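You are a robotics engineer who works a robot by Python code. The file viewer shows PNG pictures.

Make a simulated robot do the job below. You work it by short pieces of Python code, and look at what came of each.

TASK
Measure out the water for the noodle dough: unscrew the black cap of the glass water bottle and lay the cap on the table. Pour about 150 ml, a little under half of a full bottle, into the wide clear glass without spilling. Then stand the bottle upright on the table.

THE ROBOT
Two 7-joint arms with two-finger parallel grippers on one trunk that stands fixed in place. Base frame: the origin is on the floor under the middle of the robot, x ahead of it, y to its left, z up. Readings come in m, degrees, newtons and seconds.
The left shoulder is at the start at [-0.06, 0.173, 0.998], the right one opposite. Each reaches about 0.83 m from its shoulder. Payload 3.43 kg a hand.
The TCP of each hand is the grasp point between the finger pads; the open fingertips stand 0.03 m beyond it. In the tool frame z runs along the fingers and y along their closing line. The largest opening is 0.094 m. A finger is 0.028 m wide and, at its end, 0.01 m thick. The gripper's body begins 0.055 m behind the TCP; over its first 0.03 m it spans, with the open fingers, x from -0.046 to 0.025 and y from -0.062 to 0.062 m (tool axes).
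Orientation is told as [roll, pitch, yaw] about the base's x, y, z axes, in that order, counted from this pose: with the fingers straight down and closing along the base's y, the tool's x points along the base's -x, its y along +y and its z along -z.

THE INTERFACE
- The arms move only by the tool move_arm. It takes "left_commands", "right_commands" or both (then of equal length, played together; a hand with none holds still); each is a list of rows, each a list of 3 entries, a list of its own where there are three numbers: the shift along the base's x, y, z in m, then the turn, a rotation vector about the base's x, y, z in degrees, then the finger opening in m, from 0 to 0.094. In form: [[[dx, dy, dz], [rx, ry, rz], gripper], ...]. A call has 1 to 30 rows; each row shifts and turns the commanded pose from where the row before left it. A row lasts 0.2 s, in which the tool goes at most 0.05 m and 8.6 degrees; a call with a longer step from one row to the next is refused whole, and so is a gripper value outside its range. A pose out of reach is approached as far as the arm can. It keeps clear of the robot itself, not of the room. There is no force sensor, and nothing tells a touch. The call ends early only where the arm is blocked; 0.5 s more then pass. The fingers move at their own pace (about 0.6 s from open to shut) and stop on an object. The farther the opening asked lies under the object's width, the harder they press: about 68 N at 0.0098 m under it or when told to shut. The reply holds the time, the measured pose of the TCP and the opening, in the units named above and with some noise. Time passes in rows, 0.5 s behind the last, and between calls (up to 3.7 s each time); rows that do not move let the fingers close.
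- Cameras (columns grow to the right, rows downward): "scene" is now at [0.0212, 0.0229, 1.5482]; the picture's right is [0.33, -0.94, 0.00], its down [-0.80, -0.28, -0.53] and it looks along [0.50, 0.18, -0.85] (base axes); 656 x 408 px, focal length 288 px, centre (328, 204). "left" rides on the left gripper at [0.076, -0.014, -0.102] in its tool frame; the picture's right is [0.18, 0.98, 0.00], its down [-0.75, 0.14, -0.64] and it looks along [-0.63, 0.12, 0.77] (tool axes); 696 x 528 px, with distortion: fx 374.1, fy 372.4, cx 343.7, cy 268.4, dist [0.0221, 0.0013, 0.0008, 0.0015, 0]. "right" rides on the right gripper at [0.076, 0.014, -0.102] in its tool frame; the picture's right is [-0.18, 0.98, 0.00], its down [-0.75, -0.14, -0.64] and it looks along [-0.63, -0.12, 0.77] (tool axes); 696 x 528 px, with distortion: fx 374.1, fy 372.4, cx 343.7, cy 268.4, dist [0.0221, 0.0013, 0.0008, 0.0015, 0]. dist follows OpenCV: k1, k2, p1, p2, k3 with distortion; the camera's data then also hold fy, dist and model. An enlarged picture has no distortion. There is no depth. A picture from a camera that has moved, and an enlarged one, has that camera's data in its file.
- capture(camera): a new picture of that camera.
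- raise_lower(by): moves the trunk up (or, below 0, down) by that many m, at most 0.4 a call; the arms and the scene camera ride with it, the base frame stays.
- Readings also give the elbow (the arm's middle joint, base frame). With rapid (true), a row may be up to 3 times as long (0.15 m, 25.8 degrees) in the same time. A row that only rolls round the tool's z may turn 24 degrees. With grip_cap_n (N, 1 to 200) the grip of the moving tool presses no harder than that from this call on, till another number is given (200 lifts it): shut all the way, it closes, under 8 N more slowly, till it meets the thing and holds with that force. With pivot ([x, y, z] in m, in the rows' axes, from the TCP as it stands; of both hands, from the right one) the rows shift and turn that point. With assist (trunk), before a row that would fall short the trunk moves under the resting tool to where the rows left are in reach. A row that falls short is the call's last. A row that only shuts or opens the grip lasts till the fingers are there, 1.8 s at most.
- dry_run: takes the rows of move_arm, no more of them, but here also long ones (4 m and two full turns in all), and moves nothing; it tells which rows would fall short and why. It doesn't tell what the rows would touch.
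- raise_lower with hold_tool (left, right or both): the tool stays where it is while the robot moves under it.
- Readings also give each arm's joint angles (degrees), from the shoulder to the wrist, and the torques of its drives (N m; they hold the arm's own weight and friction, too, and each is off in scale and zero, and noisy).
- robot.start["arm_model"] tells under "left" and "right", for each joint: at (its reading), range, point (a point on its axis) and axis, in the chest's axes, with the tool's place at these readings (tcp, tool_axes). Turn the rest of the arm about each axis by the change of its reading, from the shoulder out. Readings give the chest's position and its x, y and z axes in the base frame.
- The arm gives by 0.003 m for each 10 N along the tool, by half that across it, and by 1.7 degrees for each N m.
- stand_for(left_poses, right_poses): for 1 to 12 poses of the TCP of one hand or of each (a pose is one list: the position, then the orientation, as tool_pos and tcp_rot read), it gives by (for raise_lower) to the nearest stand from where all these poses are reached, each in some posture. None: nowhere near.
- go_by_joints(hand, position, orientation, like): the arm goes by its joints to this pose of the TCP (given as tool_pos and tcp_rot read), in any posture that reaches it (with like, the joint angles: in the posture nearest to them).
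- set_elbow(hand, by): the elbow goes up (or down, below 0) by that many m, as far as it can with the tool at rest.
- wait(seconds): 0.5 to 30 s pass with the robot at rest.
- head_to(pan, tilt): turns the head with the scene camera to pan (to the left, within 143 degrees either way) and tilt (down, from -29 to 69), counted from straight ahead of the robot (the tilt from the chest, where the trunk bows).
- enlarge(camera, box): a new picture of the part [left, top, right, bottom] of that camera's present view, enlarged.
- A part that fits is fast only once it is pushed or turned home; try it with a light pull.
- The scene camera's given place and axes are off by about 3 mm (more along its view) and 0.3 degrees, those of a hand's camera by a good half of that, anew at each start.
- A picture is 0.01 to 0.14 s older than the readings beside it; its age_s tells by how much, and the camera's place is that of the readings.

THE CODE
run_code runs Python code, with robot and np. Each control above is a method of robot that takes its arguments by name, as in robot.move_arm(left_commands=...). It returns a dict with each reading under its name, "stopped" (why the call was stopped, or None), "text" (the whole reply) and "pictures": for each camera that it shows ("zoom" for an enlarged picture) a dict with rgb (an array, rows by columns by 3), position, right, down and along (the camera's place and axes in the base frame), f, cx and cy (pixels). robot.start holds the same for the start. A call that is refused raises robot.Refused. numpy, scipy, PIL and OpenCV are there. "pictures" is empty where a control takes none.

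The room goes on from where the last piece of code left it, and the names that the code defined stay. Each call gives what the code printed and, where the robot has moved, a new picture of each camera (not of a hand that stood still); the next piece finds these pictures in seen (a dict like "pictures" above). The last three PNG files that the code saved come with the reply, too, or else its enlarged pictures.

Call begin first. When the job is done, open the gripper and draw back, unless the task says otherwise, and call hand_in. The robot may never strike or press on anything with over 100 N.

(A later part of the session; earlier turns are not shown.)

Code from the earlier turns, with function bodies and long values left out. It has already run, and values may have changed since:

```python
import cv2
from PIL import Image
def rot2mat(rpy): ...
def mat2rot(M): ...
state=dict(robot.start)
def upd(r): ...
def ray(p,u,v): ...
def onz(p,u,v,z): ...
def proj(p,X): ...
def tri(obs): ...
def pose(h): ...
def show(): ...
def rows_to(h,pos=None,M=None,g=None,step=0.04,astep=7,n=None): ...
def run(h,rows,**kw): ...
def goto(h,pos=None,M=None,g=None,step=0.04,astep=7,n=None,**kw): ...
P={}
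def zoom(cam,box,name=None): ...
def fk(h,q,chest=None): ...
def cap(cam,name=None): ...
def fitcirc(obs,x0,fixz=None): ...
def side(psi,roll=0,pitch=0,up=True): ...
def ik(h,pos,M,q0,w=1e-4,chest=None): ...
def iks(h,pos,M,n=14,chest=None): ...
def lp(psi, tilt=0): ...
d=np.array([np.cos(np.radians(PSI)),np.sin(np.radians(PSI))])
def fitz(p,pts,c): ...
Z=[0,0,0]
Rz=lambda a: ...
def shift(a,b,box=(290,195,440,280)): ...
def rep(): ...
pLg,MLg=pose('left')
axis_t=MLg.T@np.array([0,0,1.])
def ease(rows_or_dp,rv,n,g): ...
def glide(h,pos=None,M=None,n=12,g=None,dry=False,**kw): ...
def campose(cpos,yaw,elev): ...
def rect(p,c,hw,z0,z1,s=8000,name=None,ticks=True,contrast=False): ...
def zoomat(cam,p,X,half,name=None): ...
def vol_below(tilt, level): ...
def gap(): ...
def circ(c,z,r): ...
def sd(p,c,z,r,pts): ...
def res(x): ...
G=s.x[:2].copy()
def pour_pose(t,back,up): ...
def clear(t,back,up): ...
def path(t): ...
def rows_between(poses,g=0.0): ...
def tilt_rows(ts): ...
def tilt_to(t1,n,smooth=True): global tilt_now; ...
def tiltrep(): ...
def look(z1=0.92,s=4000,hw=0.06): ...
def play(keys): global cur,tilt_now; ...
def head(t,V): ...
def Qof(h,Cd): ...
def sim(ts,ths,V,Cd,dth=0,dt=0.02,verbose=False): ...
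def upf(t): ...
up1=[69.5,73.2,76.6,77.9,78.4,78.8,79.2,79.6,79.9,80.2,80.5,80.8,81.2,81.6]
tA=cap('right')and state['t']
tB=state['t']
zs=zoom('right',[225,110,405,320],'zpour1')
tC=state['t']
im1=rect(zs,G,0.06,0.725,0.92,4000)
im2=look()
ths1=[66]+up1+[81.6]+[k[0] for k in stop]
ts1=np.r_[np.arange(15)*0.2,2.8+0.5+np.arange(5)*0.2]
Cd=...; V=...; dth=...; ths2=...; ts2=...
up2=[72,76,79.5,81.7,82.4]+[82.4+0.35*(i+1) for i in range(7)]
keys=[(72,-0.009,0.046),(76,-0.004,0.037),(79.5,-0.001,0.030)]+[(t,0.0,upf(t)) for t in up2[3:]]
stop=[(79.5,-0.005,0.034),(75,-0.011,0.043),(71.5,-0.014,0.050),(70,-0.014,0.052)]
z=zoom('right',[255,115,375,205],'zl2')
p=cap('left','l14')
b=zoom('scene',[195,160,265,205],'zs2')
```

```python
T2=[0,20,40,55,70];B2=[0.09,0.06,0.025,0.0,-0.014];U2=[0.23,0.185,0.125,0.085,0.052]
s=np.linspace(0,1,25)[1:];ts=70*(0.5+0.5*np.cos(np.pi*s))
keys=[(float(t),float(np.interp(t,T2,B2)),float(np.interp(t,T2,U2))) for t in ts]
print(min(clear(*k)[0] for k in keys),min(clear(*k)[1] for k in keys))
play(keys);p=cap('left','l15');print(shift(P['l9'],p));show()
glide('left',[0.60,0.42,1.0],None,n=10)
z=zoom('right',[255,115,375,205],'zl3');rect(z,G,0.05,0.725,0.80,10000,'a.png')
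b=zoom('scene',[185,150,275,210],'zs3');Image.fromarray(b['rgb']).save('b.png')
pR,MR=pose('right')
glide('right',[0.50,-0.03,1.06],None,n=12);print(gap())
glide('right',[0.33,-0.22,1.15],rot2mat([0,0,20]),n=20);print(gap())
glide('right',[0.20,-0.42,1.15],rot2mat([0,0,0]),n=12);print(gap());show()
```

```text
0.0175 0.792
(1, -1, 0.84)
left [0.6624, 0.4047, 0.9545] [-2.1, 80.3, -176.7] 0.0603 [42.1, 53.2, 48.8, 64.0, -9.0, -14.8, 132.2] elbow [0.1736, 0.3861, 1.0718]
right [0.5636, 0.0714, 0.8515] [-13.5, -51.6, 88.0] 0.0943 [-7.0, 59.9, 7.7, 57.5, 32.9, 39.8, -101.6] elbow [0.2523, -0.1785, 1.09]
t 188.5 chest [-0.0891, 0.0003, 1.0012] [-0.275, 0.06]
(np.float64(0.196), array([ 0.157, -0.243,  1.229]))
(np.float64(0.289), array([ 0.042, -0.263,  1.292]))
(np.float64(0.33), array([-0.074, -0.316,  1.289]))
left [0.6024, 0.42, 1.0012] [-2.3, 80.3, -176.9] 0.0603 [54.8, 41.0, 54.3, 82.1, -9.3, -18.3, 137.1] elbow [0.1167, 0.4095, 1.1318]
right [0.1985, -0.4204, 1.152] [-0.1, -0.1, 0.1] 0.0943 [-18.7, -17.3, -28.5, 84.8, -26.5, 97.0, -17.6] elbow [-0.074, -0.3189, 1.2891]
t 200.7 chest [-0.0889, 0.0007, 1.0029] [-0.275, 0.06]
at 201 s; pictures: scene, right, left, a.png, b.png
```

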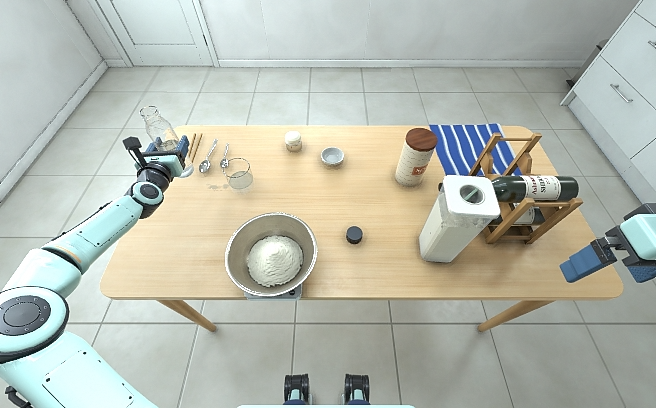

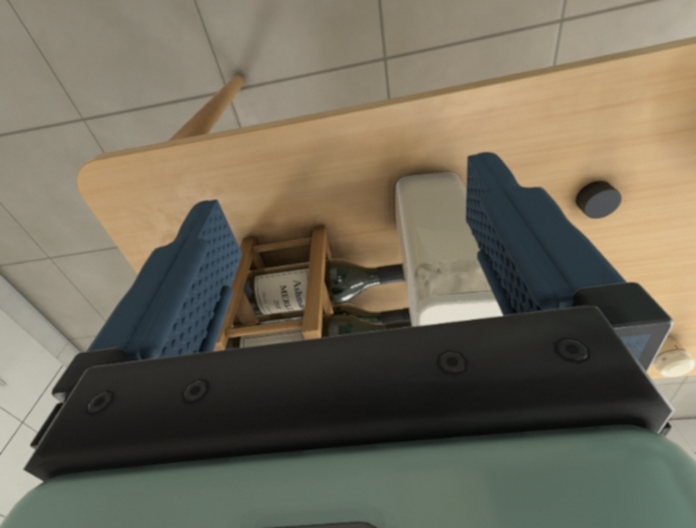

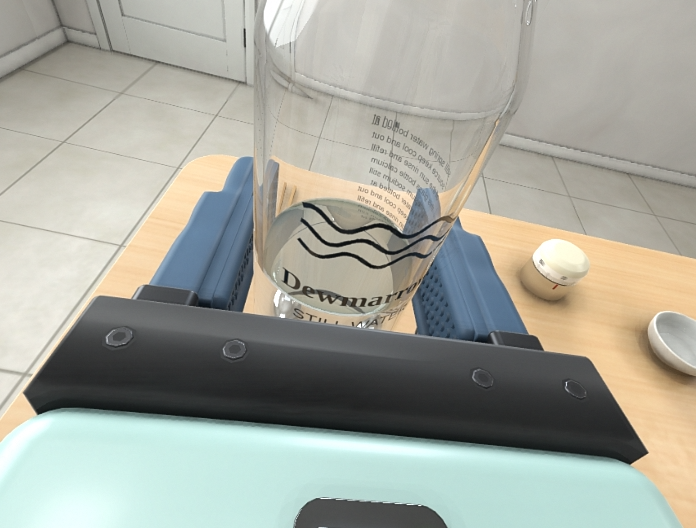

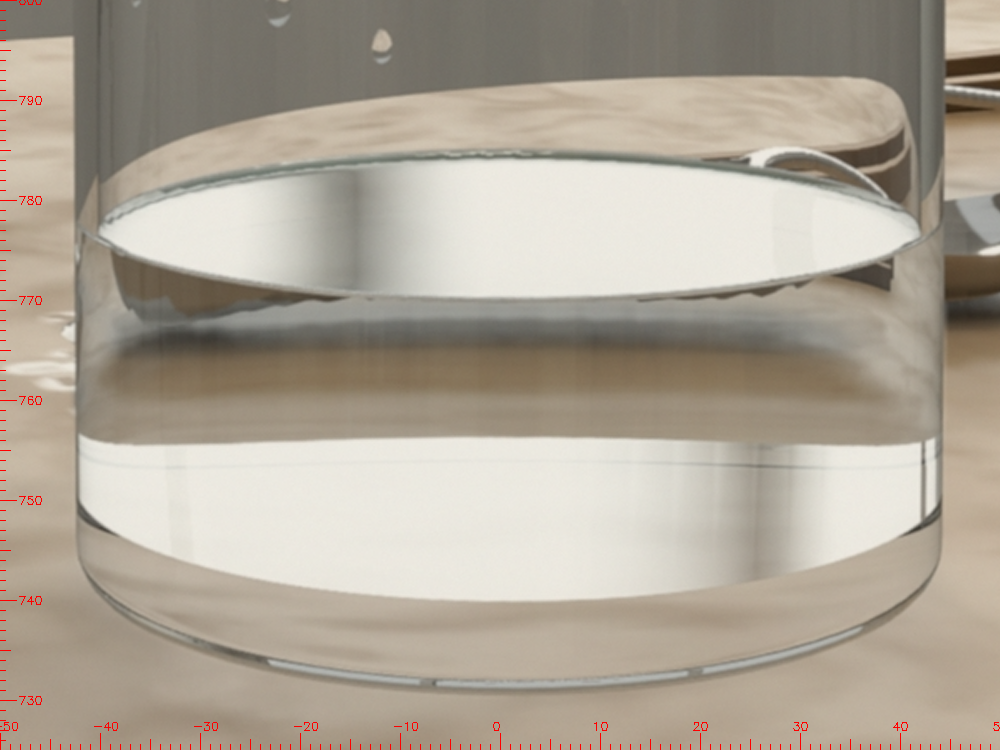

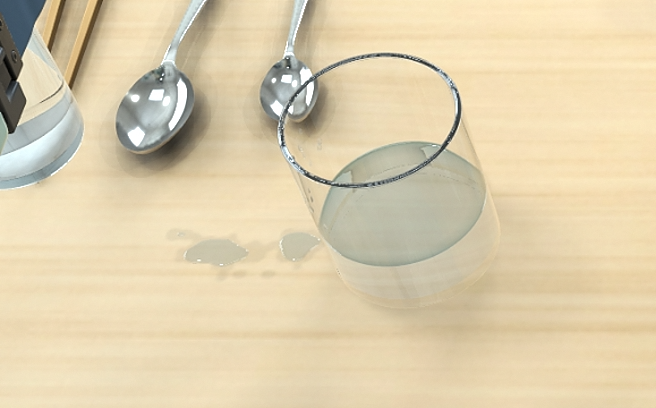

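```python
p=cap('left','l16');z=zoom('left',[240,180,450,340],'zlev')
pL,ML=pose('left');c=pL[:2]
im=z['rgb'].copy()
for dz,col in ((0.0,(255,0,0)),(0.005,(0,160,0)),(-0.005,(0,0,255))):
    uv=proj(z,circ(c,pL[2]+dz,0.0275))
    for u,v in uv[::12]: cv2.circle(im,(int(u),int(v)),1,col,-1)
Image.fromarray(im).save('a.png')
q=P['l11'];im=q['rgb'].copy();p11=np.array([0.6006,0.4204,0.9884])
for dz,col in ((0.065,(255,0,0)),(0.070,(0,160,0)),(0.060,(0,0,255))):
    uv=proj(q,circ(p11[:2],p11[2]+dz,0.0275))
    for u,v in uv[::24]: cv2.circle(im,(int(u),int(v)),1,col,-1)
Image.fromarray(im).crop((230,0,550,170)).resize((960,510),Image.LANCZOS).save('b.png')
```

```text
at 201 s; pictures: a.png, b.png
```

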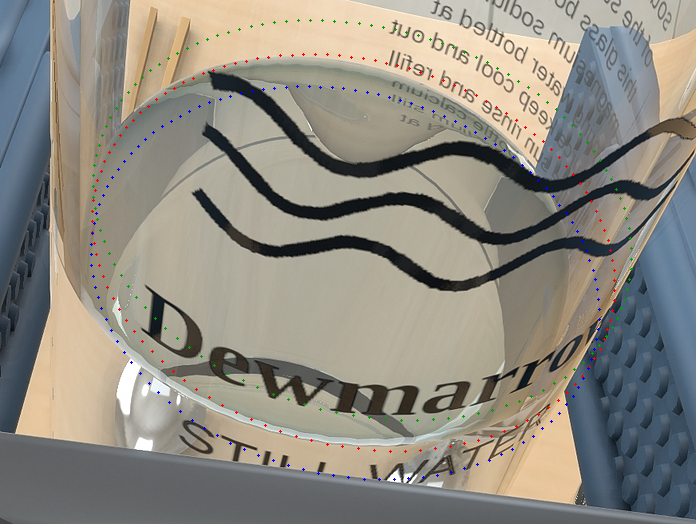

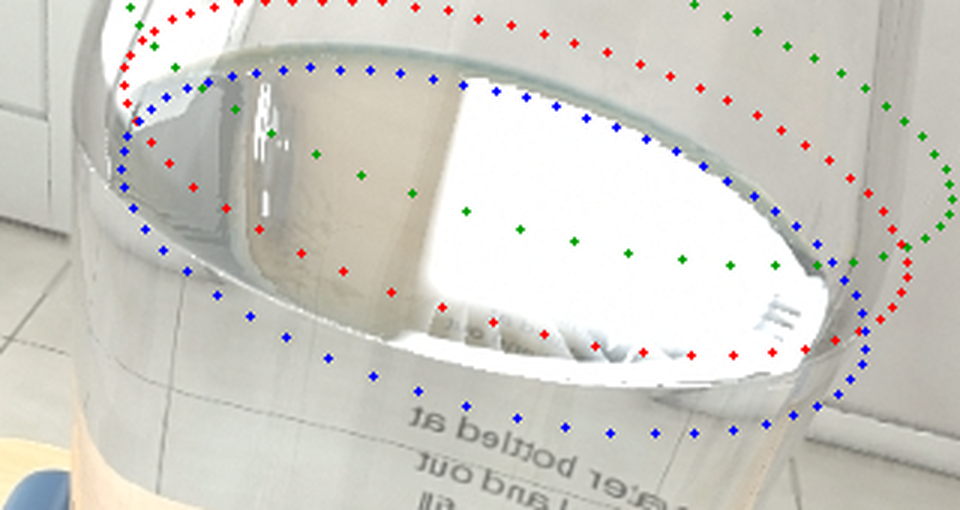

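```python
glide('left',[0.555,0.27,1.01],Rz(26)@MLg,n=12)
glide('left',[0.545,0.0,0.98],Rz(8)@MLg,n=16);p=cap('left');print(shift(P['l16'],p));show()
glide('left',[0.53,-0.16,0.90],Rz(-10)@MLg,n=14);show()
glide('left',[0.549,-0.238,0.862],Rz(-14)@MLg,n=12);upd(robot.wait(seconds=0.5));show()
p=cap('left');print(shift(P['l16'],p));pL,ML=pose('left');print(ML@axis_t,fk('left',state['left_joint angles'])[2].round(3))
```

```text
(0, 0, 0.96)
left [0.5449, 0.0008, 0.9806] [1.0, 80.3, 160.9] 0.0603 [18.7, 44.9, 48.5, 106.7, 8.5, -44.3, 120.6] elbow [0.204, 0.2967, 1.143]
right [0.1988, -0.4204, 1.1518] [-0.1, 0.0, 0.1] 0.0943 [-18.6, -17.3, -28.4, 84.9, -26.5, 96.9, -17.6] elbow [-0.0738, -0.3168, 1.2879]
t 207.2 chest [-0.0887, 0.0006, 1.0031] [-0.275, 0.06]
left [0.5301, -0.1596, 0.9005] [0.7, 80.3, 142.7] 0.0603 [6.4, 66.2, 46.7, 92.1, -5.0, -36.6, 117.8] elbow [0.2572, 0.217, 1.0504]
right [0.199, -0.4207, 1.1516] [-0.1, 0.0, 0.1] 0.0943 [-18.7, -17.2, -28.5, 84.7, -26.5, 97.0, -17.6] elbow [-0.0761, -0.3183, 1.2891]
t 210.5 chest [-0.0889, 0.0004, 1.0025] [-0.275, 0.06]
left [0.5485, -0.2386, 0.8616] [0.1, 80.3, 138.3] 0.0603 [-3.4, 79.1, 46.0, 71.7, -9.8, -28.1, 117.9] elbow [0.2621, 0.1425, 0.9993]
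right [0.1992, -0.4195, 1.152] [-0.1, 0.0, 0.1] 0.0943 [-18.7, -17.2, -28.4, 84.4, -26.4, 97.2, -17.7] elbow [-0.075, -0.3165, 1.2855]
t 213.8 chest [-0.0886, -0.0007, 1.0019] [-0.275, 0.06]
(0, 0, 0.85)
[1.95812686e-04 2.19395089e-04 9.99999957e-01] [[-0.081  0.119  0.851]
 [-0.059  0.173  0.997]
 [ 0.038  0.174  1.002]
 [ 0.264  0.143  0.999]
 [ 0.33   0.072  0.971]
 [ 0.399 -0.104  0.897]
 [ 0.45  -0.15   0.885]]
at 214 s; pictures: scene, left
```

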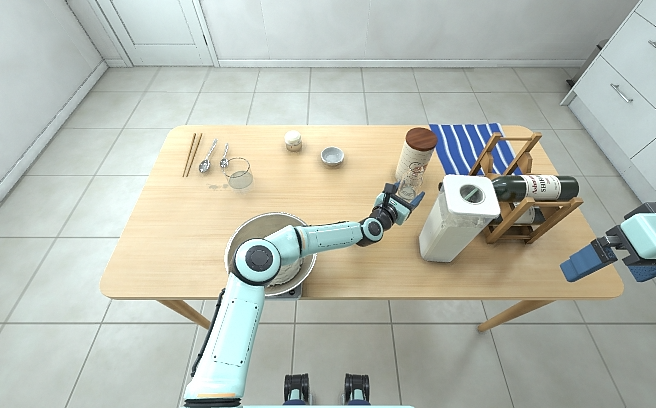

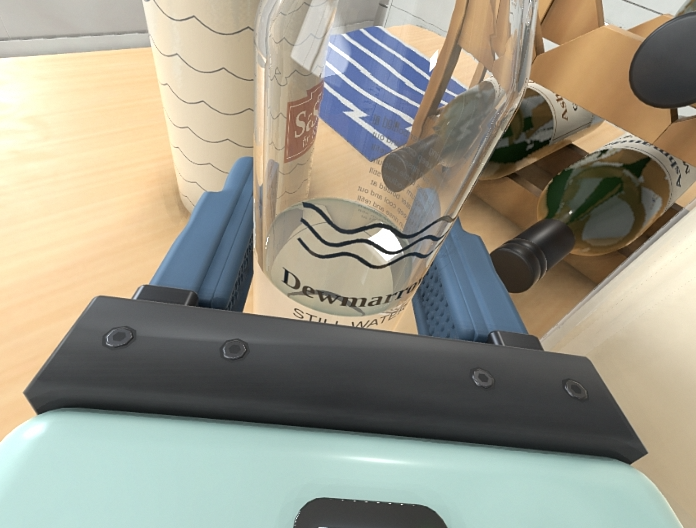

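```python
zc=state['left_tool_pos'][2]
run('left',ease([0,0,-0.016],Z,6,0.0));zc-=0.016
print(round(zc,4),state['left_tool_pos'],state['left_joint torques']);t0=state['left_joint torques'][1]
for i in range(7):
    run('left',[[[0,0,-0.0015],Z,0.0]]);zc-=0.0015
    print(round(zc,4),state['left_tool_pos'],state['left_tcp_rot'],state['left_joint torques'])
    if state['left_joint torques'][1]>t0+1.8 or state['left_tool_pos'][2]-zc>0.003: break
p=cap('left');print(shift(P['l16'],p))
```

```text
0.8456 [0.5492, -0.2374, 0.8454] [-9.01, -20.15, 8.75, -2.53, -1.01, -1.13, 0.02]
0.8441 [0.549, -0.2386, 0.8457] [0.1, 80.2, 138.4] [-8.76, -20.09, 8.64, -2.06, -1.05, -1.18, -0.02]
0.8426 [0.547, -0.2375, 0.8424] [0.2, 80.2, 138.5] [-8.49, -21.1, 8.77, -1.98, -1.04, -1.11, -0.02]
0.8411 [0.5475, -0.2379, 0.8405] [0.2, 80.2, 138.4] [-8.57, -20.04, 8.57, -2.48, -0.99, -1.08, -0.01]
0.8396 [0.5485, -0.2388, 0.8411] [-0.1, 80.3, 138.2] [-8.68, -19.01, 7.9, -2.61, -0.7, -0.89, -0.01]
0.8381 [0.5483, -0.2388, 0.8411] [-0.6, 80.3, 137.7] [-7.2, -16.55, 6.42, -1.95, -0.34, -0.4, 0.05]
(0, 0, 0.8)
at 218 s; pictures: scene, left
```

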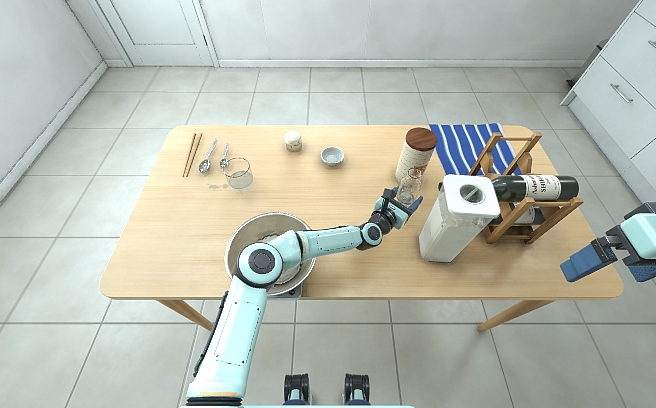

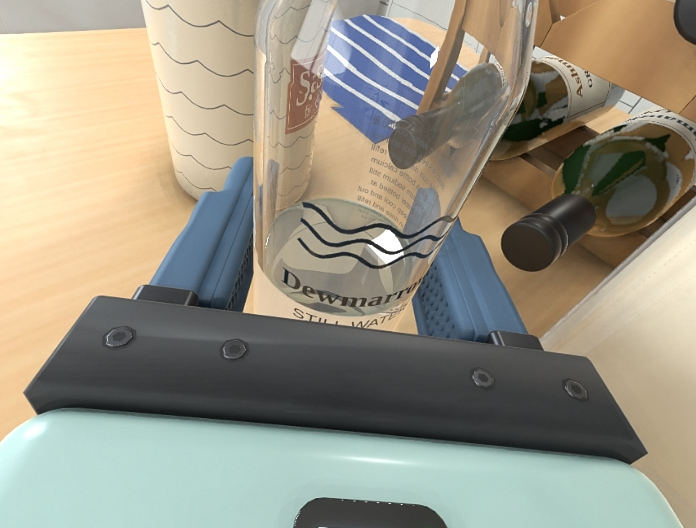

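```python
run('left',[[[0,0,0.0015],Z,0.0]])
run('left',[[Z,Z,0.084]]);upd(robot.wait(seconds=0.5));show()
run('left',ease([*(-0.085*d),0.012],Z,10,0.084));show()
cap('left','l17')
glide('left',[0.44,-0.13,0.96],None,n=10,g=0.094);show()
cap('left','l18');Image.fromarray(P['l17']['rgb']).save('a.png')
```

```text
left [0.5499, -0.2368, 0.8394] [0.1, 80.4, 138.1] 0.084 [-2.3, 82.6, 47.0, 69.9, -13.8, -27.9, 118.5] elbow [0.2649, 0.1435, 0.9796]
right [0.1999, -0.4194, 1.1515] [-0.1, -0.1, 0.1] 0.0943 [-18.7, -17.2, -28.4, 84.4, -26.4, 97.2, -17.7] elbow [-0.075, -0.3165, 1.2855]
t 219.3 chest [-0.0889, -0.0006, 1.0019] [-0.275, 0.06]
left [0.4853, -0.1816, 0.8511] [0.2, 80.4, 138.3] 0.084 [7.9, 72.5, 46.3, 96.7, -12.7, -41.0, 118.2] elbow [0.2615, 0.2173, 1.0127]
right [0.2, -0.4194, 1.1515] [-0.1, -0.1, 0.1] 0.0943 [-18.7, -17.2, -28.4, 84.4, -26.4, 97.2, -17.7] elbow [-0.075, -0.3165, 1.2855]
t 221.7 chest [-0.0889, -0.0006, 1.0019] [-0.275, 0.06]
left [0.4411, -0.1291, 0.96] [0.0, 80.4, 138.2] 0.094 [13.8, 51.1, 52.5, 116.3, 0.1, -42.6, 118.7] elbow [0.2261, 0.2717, 1.1199]
right [0.1999, -0.4194, 1.1516] [-0.1, -0.1, 0.1] 0.0943 [-18.7, -17.2, -28.5, 84.5, -26.4, 97.1, -17.7] elbow [-0.0755, -0.3165, 1.2866]
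t 224.0 chest [-0.0888, -0.0006, 1.0023] [-0.275, 0.06]
at 224 s; pictures: scene, left, a.png
```

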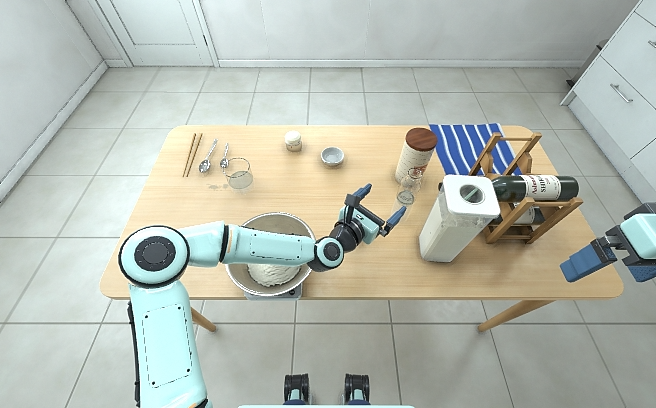

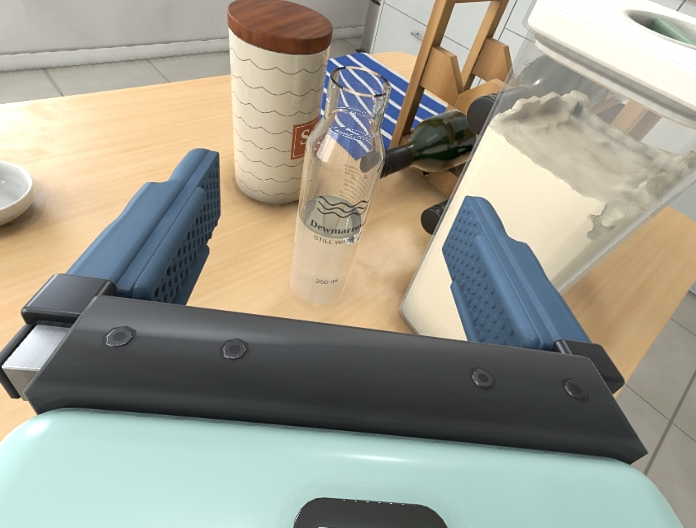

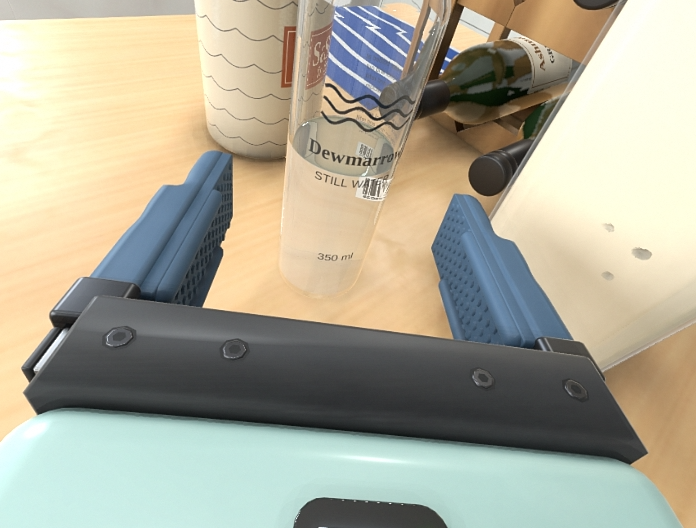

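```python
glide('left',[0.46,0.05,1.08],lp(-20),n=12)
glide('left',[0.42,0.52,1.10],lp(25),n=22);upd(robot.wait(seconds=1.0));show()
z=zoom('scene',[180,100,500,300],'za2')
Image.fromarray(np.vstack([P['za1']['rgb'],z['rgb']])).save('a.png')
```

```text
left [0.4205, 0.5197, 1.1002] [0.6, 79.9, -154.5] 0.094 [-60.6, -6.5, -89.4, 108.7, -13.3, -24.5, 171.5] elbow [-0.0033, 0.3274, 1.2753]
right [0.1998, -0.4195, 1.1513] [-0.1, -0.1, 0.1] 0.0943 [-18.6, -17.3, -28.5, 84.8, -26.5, 96.9, -17.7] elbow [-0.0755, -0.3165, 1.2866]
t 232.5 chest [-0.0898, 0.001, 1.0021] [-0.275, 0.06]
at 232 s; pictures: scene, left, a.png
```

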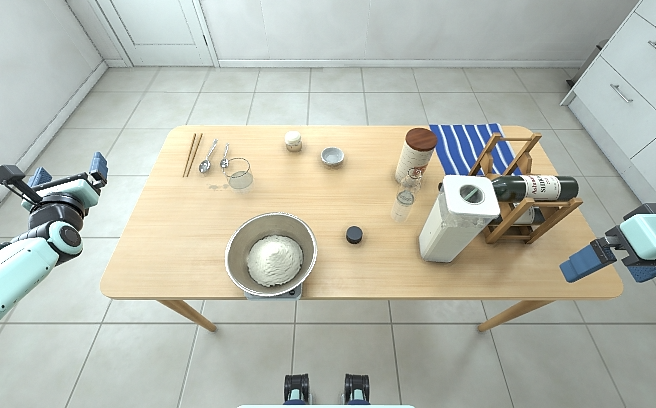

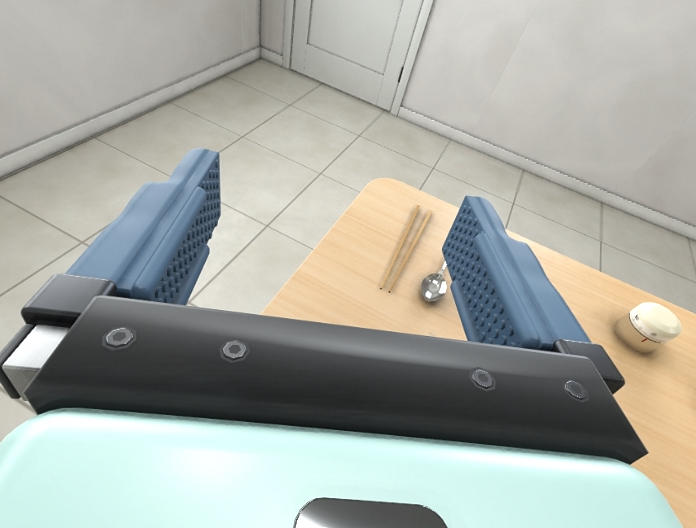

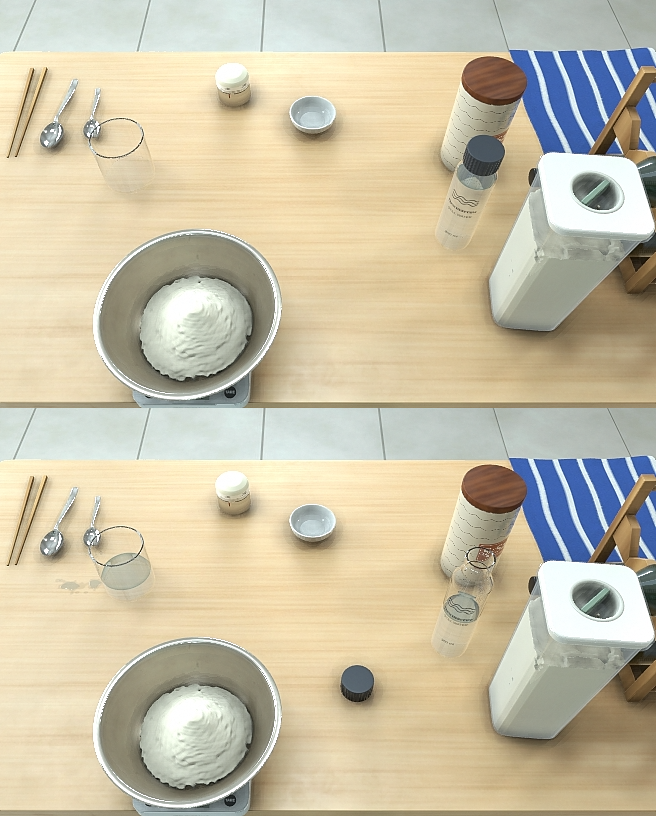

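Request:
hand_in()

```text
Handed in.
```

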